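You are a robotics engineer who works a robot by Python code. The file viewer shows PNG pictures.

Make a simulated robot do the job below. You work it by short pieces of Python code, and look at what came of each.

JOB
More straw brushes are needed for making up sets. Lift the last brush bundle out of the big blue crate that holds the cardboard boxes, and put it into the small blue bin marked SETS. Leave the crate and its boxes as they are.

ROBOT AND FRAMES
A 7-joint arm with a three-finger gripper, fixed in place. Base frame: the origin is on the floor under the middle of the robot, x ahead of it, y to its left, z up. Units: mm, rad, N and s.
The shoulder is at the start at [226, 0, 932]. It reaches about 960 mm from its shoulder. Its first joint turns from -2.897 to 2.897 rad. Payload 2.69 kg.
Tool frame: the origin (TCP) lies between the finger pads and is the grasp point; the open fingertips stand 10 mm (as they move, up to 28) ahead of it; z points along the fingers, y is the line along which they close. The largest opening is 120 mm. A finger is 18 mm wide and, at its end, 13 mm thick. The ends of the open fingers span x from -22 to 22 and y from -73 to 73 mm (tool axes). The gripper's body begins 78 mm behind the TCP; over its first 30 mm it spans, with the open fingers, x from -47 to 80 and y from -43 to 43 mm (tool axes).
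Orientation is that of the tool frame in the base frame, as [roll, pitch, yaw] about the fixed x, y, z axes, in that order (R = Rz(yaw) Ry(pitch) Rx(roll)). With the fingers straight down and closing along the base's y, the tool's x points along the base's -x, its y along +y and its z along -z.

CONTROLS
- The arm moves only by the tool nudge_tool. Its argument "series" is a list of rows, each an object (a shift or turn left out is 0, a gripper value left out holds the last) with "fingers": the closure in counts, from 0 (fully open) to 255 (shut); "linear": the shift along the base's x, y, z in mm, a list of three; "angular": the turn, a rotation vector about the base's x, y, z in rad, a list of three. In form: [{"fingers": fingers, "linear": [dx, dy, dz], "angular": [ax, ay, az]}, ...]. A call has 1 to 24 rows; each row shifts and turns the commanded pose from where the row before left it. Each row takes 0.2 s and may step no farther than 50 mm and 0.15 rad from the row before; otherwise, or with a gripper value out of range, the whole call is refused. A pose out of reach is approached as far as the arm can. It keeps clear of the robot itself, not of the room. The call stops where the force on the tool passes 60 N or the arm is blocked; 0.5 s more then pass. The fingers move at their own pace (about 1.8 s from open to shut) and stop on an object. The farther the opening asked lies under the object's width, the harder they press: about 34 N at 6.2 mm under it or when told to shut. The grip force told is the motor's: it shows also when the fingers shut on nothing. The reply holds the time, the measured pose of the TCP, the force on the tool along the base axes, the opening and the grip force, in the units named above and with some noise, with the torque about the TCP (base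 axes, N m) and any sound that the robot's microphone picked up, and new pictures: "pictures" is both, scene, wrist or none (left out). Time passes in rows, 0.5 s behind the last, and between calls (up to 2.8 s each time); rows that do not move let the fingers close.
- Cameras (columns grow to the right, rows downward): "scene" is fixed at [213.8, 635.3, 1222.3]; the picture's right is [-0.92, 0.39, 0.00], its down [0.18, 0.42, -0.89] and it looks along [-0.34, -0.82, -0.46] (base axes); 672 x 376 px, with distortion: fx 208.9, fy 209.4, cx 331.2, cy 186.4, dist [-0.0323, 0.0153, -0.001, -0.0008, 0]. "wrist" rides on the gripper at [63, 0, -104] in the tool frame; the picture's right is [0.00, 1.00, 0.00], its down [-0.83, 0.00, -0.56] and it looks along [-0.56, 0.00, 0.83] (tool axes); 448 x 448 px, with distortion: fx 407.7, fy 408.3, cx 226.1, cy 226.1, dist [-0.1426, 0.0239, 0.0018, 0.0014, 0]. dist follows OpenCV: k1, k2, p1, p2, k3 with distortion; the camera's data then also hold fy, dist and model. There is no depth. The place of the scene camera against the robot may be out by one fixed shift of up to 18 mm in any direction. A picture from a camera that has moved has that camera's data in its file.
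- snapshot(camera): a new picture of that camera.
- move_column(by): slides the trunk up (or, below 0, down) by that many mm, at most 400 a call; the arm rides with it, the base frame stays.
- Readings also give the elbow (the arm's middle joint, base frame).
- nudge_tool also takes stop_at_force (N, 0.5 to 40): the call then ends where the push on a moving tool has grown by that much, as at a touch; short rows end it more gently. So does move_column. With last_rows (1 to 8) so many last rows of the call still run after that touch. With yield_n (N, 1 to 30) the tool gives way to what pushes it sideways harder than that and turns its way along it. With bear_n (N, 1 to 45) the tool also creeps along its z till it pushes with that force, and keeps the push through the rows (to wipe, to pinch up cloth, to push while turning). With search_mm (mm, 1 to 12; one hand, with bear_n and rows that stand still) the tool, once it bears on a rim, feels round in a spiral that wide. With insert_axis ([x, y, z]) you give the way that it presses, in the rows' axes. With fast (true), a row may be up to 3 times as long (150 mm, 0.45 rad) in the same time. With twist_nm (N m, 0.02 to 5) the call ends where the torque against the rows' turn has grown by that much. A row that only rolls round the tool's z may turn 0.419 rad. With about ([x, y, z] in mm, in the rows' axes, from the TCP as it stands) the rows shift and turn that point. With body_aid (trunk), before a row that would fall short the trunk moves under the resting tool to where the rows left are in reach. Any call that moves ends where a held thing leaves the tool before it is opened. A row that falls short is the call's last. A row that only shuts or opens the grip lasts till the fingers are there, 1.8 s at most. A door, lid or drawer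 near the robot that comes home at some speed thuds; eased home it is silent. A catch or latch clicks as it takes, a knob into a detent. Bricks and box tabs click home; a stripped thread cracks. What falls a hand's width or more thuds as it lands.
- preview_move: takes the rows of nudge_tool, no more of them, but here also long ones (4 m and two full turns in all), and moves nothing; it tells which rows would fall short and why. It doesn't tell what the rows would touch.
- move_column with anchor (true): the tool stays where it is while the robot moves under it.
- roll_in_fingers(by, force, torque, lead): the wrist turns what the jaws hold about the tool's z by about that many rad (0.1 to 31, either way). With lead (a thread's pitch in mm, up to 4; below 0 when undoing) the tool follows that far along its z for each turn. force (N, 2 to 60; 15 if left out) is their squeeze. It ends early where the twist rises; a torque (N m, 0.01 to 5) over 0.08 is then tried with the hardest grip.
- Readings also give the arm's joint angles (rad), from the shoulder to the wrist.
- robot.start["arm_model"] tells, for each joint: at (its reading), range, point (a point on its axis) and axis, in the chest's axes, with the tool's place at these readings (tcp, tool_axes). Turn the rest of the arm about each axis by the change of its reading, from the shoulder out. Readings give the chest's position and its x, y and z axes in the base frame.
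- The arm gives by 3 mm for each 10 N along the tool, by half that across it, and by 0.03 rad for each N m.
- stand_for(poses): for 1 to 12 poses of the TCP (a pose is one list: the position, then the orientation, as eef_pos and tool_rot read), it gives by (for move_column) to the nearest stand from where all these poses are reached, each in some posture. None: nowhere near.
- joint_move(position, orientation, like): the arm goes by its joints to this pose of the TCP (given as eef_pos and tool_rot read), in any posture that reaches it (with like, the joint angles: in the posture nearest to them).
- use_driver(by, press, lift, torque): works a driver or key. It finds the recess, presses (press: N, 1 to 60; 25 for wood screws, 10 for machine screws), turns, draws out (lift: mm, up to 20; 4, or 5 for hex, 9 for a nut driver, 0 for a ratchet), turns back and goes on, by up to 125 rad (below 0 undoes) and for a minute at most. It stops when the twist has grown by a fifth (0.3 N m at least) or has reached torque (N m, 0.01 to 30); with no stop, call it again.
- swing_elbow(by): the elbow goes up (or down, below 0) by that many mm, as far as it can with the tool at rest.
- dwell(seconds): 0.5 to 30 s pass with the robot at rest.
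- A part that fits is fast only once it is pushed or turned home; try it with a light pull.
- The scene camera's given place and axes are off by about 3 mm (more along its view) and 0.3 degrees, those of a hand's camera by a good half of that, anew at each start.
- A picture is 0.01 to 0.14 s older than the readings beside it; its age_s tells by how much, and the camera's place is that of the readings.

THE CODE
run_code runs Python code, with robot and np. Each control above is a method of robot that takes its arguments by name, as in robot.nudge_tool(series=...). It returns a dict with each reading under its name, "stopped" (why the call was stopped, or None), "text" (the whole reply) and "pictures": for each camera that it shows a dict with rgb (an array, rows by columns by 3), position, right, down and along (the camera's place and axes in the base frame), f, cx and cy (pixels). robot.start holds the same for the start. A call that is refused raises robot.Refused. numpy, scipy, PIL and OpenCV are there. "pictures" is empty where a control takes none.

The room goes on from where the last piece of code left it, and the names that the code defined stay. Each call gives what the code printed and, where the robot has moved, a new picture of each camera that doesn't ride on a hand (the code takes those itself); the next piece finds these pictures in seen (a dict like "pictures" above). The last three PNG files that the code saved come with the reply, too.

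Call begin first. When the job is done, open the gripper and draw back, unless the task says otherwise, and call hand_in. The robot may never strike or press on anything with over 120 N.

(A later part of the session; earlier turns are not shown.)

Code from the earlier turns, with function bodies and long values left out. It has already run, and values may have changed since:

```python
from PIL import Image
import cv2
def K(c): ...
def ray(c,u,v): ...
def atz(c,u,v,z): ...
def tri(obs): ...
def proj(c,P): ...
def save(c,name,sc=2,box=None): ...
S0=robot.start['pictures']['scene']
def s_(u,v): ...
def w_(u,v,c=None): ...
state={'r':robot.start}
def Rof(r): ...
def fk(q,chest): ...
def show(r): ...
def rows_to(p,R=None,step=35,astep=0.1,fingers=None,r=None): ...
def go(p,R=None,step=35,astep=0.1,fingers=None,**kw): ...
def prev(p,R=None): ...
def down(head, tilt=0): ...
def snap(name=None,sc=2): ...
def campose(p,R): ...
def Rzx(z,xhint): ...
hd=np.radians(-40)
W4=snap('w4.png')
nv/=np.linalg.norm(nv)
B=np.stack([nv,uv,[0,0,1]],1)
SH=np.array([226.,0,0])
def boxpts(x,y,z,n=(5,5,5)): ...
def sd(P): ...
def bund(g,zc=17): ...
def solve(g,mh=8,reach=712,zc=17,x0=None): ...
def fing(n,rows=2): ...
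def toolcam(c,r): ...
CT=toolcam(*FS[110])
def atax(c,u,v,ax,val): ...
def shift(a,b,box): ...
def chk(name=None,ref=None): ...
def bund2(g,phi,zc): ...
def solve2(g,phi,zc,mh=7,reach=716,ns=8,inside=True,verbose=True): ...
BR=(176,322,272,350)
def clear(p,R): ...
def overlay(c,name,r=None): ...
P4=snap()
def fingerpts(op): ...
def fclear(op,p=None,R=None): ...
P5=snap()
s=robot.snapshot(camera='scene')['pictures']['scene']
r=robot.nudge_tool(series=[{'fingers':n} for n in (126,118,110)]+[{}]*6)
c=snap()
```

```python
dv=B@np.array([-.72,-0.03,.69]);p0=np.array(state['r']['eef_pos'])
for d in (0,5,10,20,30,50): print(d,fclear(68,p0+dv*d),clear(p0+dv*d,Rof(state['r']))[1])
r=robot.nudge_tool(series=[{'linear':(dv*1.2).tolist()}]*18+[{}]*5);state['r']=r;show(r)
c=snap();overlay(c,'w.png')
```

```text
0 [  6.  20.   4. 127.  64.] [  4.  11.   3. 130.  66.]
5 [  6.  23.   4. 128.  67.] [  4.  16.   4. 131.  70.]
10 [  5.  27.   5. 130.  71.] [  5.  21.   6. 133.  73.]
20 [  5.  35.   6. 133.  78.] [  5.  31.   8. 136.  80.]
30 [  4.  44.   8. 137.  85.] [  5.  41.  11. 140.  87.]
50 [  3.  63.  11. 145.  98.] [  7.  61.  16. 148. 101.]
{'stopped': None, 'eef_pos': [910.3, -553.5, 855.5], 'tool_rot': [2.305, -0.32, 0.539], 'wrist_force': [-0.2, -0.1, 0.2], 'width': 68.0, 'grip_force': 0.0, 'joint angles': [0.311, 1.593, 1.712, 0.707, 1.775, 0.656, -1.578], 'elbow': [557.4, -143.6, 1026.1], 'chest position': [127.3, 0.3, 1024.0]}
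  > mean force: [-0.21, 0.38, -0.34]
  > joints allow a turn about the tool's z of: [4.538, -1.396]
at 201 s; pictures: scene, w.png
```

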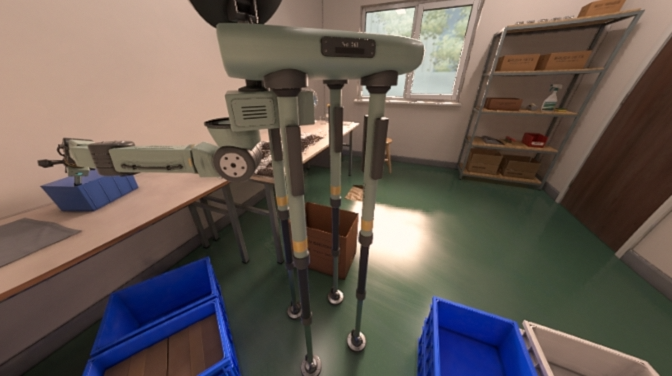

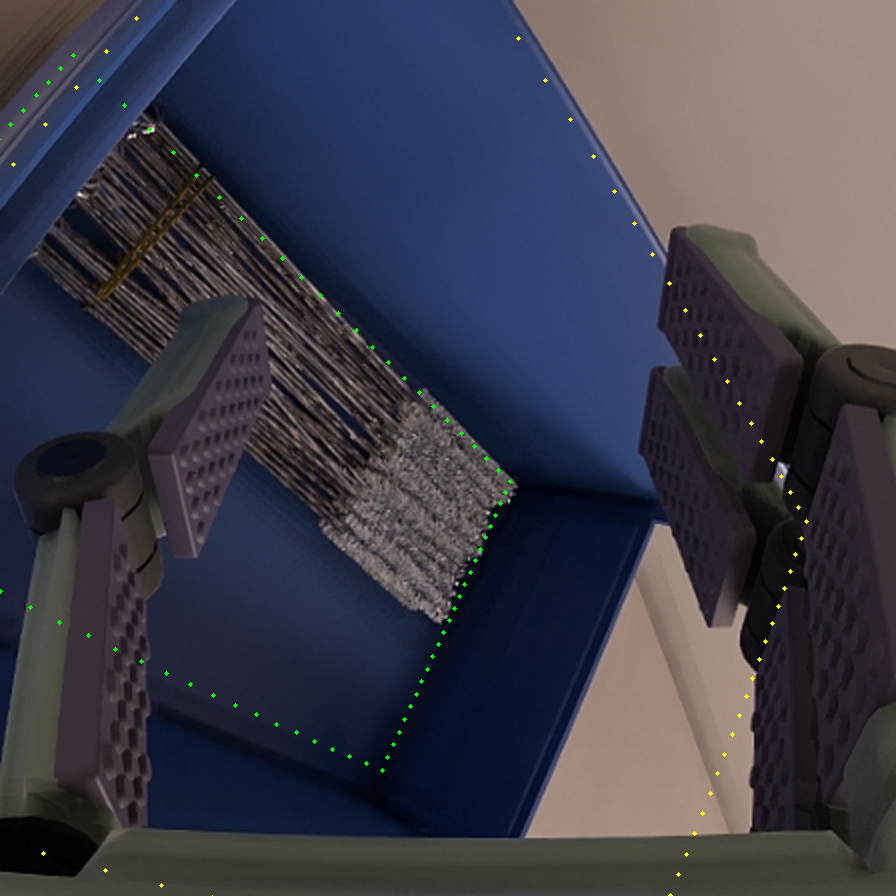

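```python
r=go(np.array(state['r']['eef_pos'])+[0,0,130]-nv*20,None,step=10)
r=fing(0,1)
t=np.radians(58)
zo=np.array([np.cos(hd)*np.sin(t),np.sin(hd)*np.sin(t),-np.cos(t)])
r=go([858,-533.5,1027],Rzx(zo,[0,0,1]),step=15,astep=0.06)
c=snap();overlay(c,'w.png')
for p in [(732,279),(208,390),(270,760)]: print(proj(c,atz(*w_(*p,W4),844))*2)
```

```text
{'stopped': None, 'eef_pos': [894.4, -544.3, 984.1], 'tool_rot': [2.305, -0.32, 0.539], 'wrist_force': [0.1, 0.2, -0.5], 'width': 68.0, 'grip_force': 0.1, 'joint angles': [0.255, 1.775, 1.635, 0.813, 1.707, 0.834, -1.581], 'elbow': [560.4, -122.7, 1095.0], 'chest position': [127.3, 0.3, 1024.0]}
  > joints allow a turn about the tool's z of: [4.538, -1.396]
{'stopped': None, 'eef_pos': [894.5, -544.3, 984.0], 'tool_rot': [2.305, -0.32, 0.539], 'wrist_force': [0.3, -0.4, -0.8], 'width': 119.8, 'grip_force': 0.0, 'joint angles': [0.255, 1.775, 1.635, 0.813, 1.707, 0.834, -1.581], 'elbow': [560.4, -122.7, 1095.0], 'chest position': [127.3, 0.3, 1024.0]}
  > mean force: [0.05, 0.0, 0.04]
  > joints allow a turn about the tool's z of: [4.538, -1.396]
{'stopped': None, 'eef_pos': [855.3, -533.5, 1030.6], 'tool_rot': [-3.14, -1.012, -0.701], 'wrist_force': [-0.5, 0.4, -0.6], 'width': 119.8, 'grip_force': 0.0, 'joint angles': [0.115, 1.939, 1.758, 1.169, 1.869, 0.745, -0.873], 'elbow': [558.8, -73.8, 1147.9], 'chest position': [127.2, 0.3, 1024.0]}
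  > joints allow a turn about the tool's z of: [3.84, -2.793]
[[727.833 273.552]]
[[208.889 386.441]]
[[270.374 750.206]]
at 209 s; pictures: scene, w.png
```

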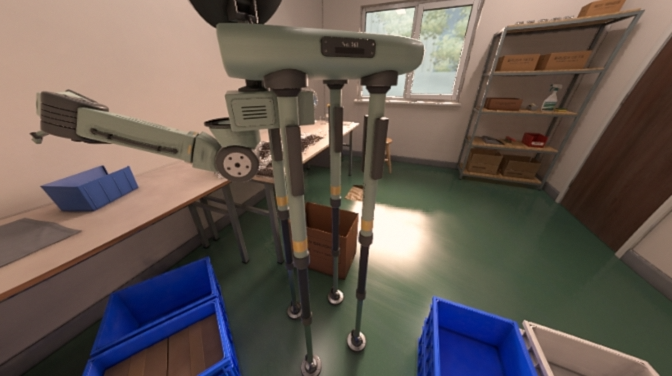

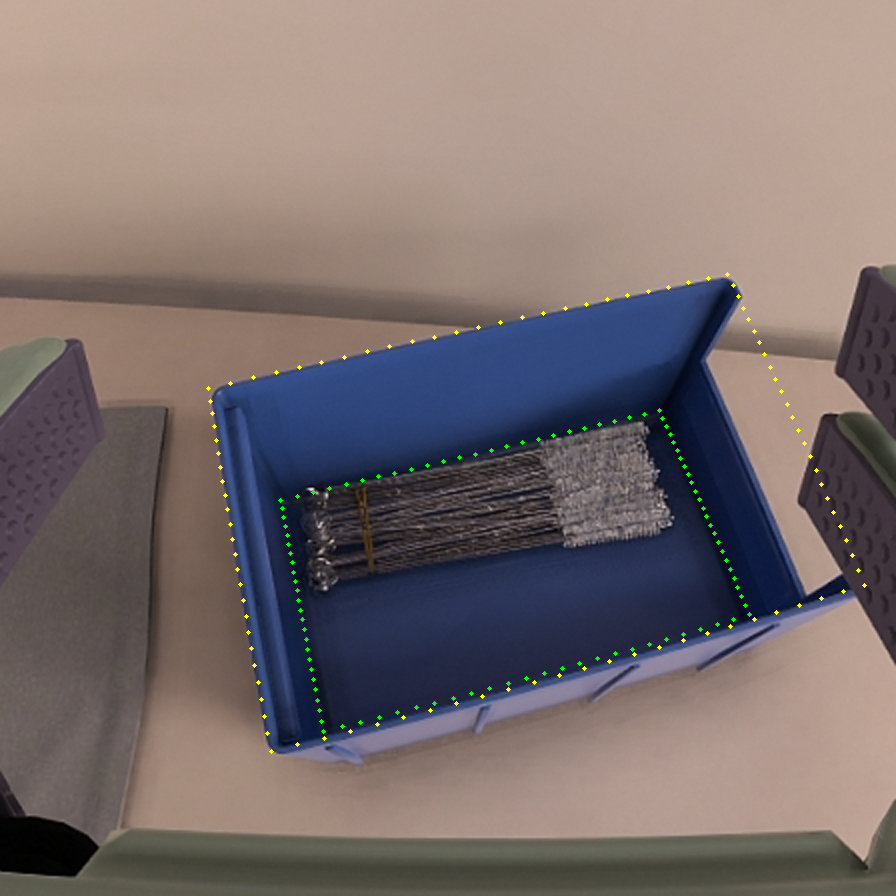

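```python
r=go([600,-250,1000],down(160,-20),step=25,astep=0.07)
r=go([620,-40,900],down(188,-22),step=25,astep=0.07)
c=snap()
im=cv2.resize(c['rgb'],None,fx=2,fy=2,interpolation=cv2.INTER_CUBIC).copy()
for q in proj(c,[[442.5,92.9,204.5],[495.7,-167.3,207],[629.7,131.6,201.8],[683.8,-129.4,204.3],[415.8,110,279],[477.1,-191.3,281.1]])*2: cv2.circle(im,(int(q[0]),int(q[1])),4,(255,255,0),1)
Image.fromarray(im).save('w.png')
s=robot.snapshot(camera='scene')['pictures']['scene']
Image.fromarray(np.hstack([S0['rgb'][150:,:260],s['rgb'][150:,:260]])).resize((1560,678),Image.LANCZOS).save('s.png')
```

```text
{'stopped': None, 'eef_pos': [599.6, -249.1, 997.5], 'tool_rot': [-3.139, -0.352, -0.349], 'wrist_force': [0.7, 0.8, -0.4], 'width': 119.8, 'grip_force': 0.1, 'joint angles': [-0.499, 1.897, 1.183, 2.098, 1.433, 1.635, -1.311], 'elbow': [536.5, 134.6, 1149.1], 'chest position': [126.3, 0.8, 1021.0]}
  > joints allow a turn about the tool's z of: [4.189, -1.745]
{'stopped': None, 'eef_pos': [619.2, -43.4, 899.5], 'tool_rot': [3.136, -0.381, 0.14], 'wrist_force': [0.0, -0.2, 0.6], 'width': 119.8, 'grip_force': 0.0, 'joint angles': [-1.056, 1.733, 1.307, 2.4, 1.648, 1.593, -1.496], 'elbow': [431.3, 290.6, 1088.2], 'chest position': [126.2, 0.8, 1020.6]}
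  > joints allow a turn about the tool's z of: [4.363, -1.571]
at 216 s; pictures: scene, w.png, s.png
```

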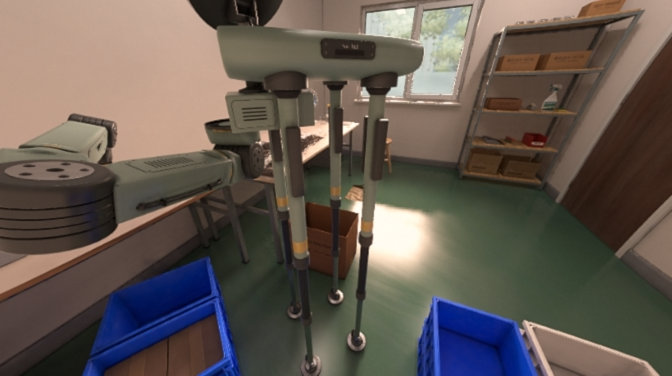

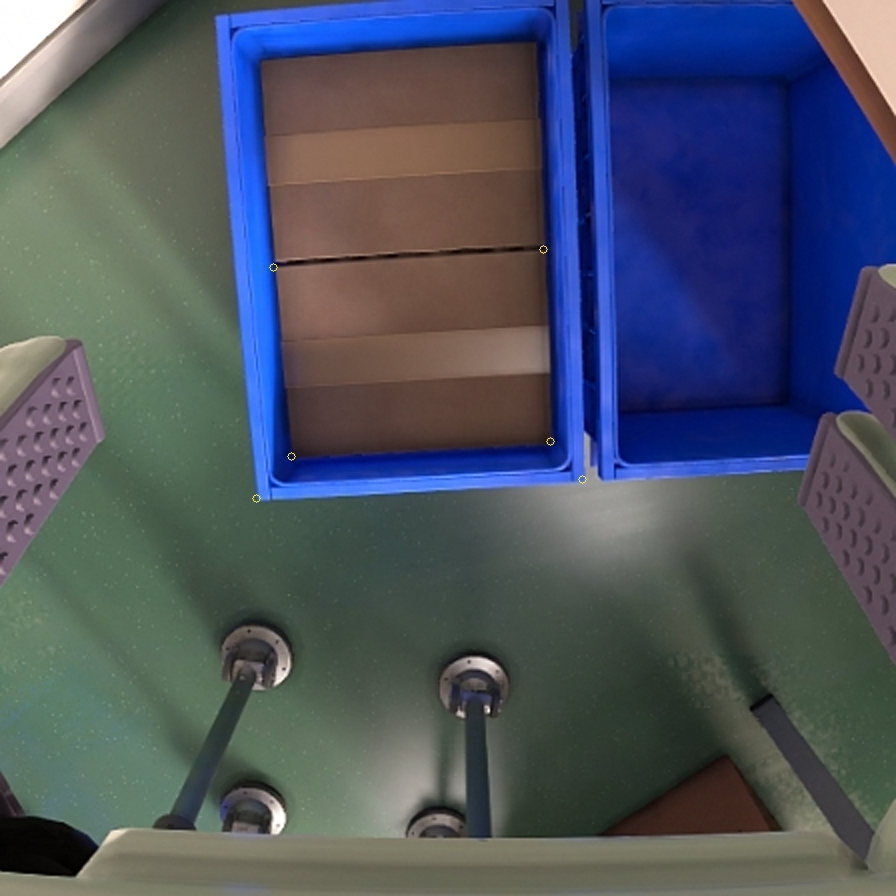

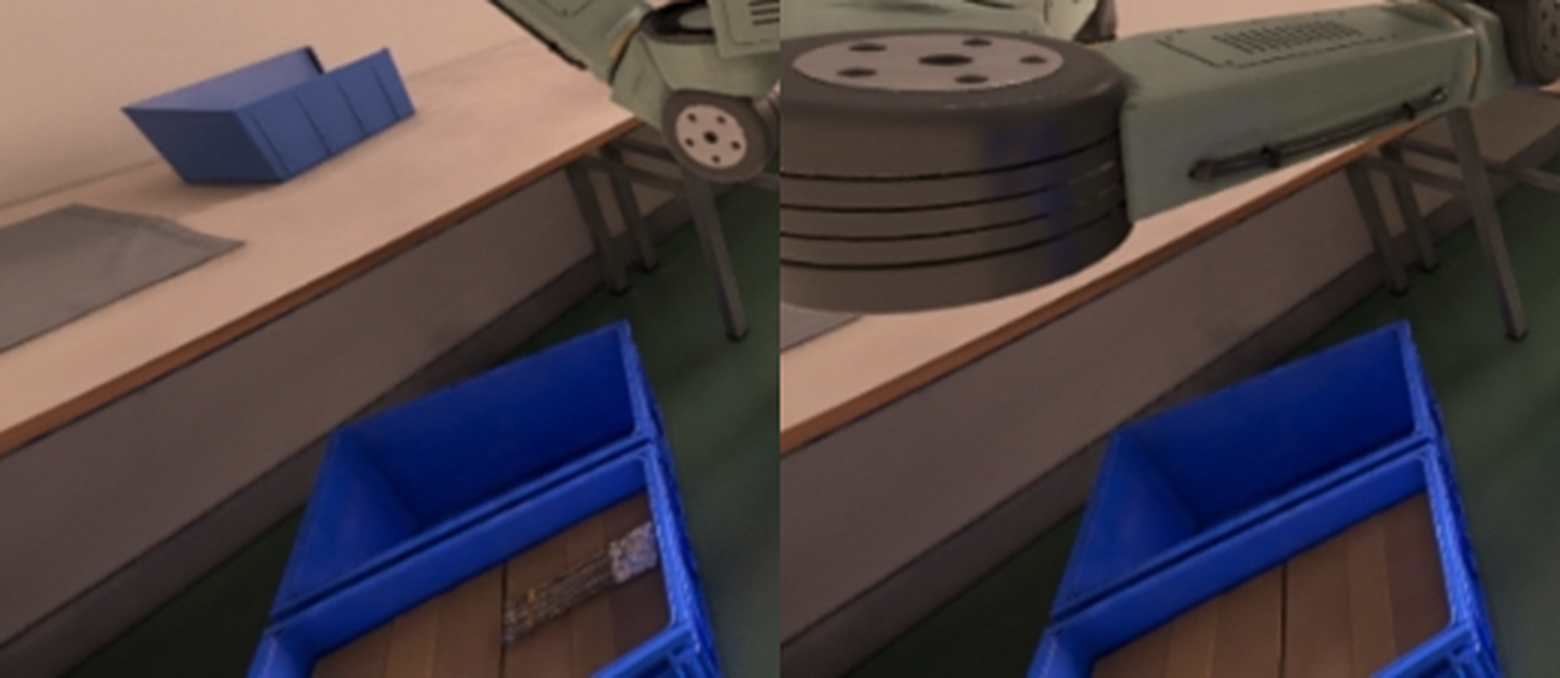

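Request:
hand_in()

```text
Handed in.
```

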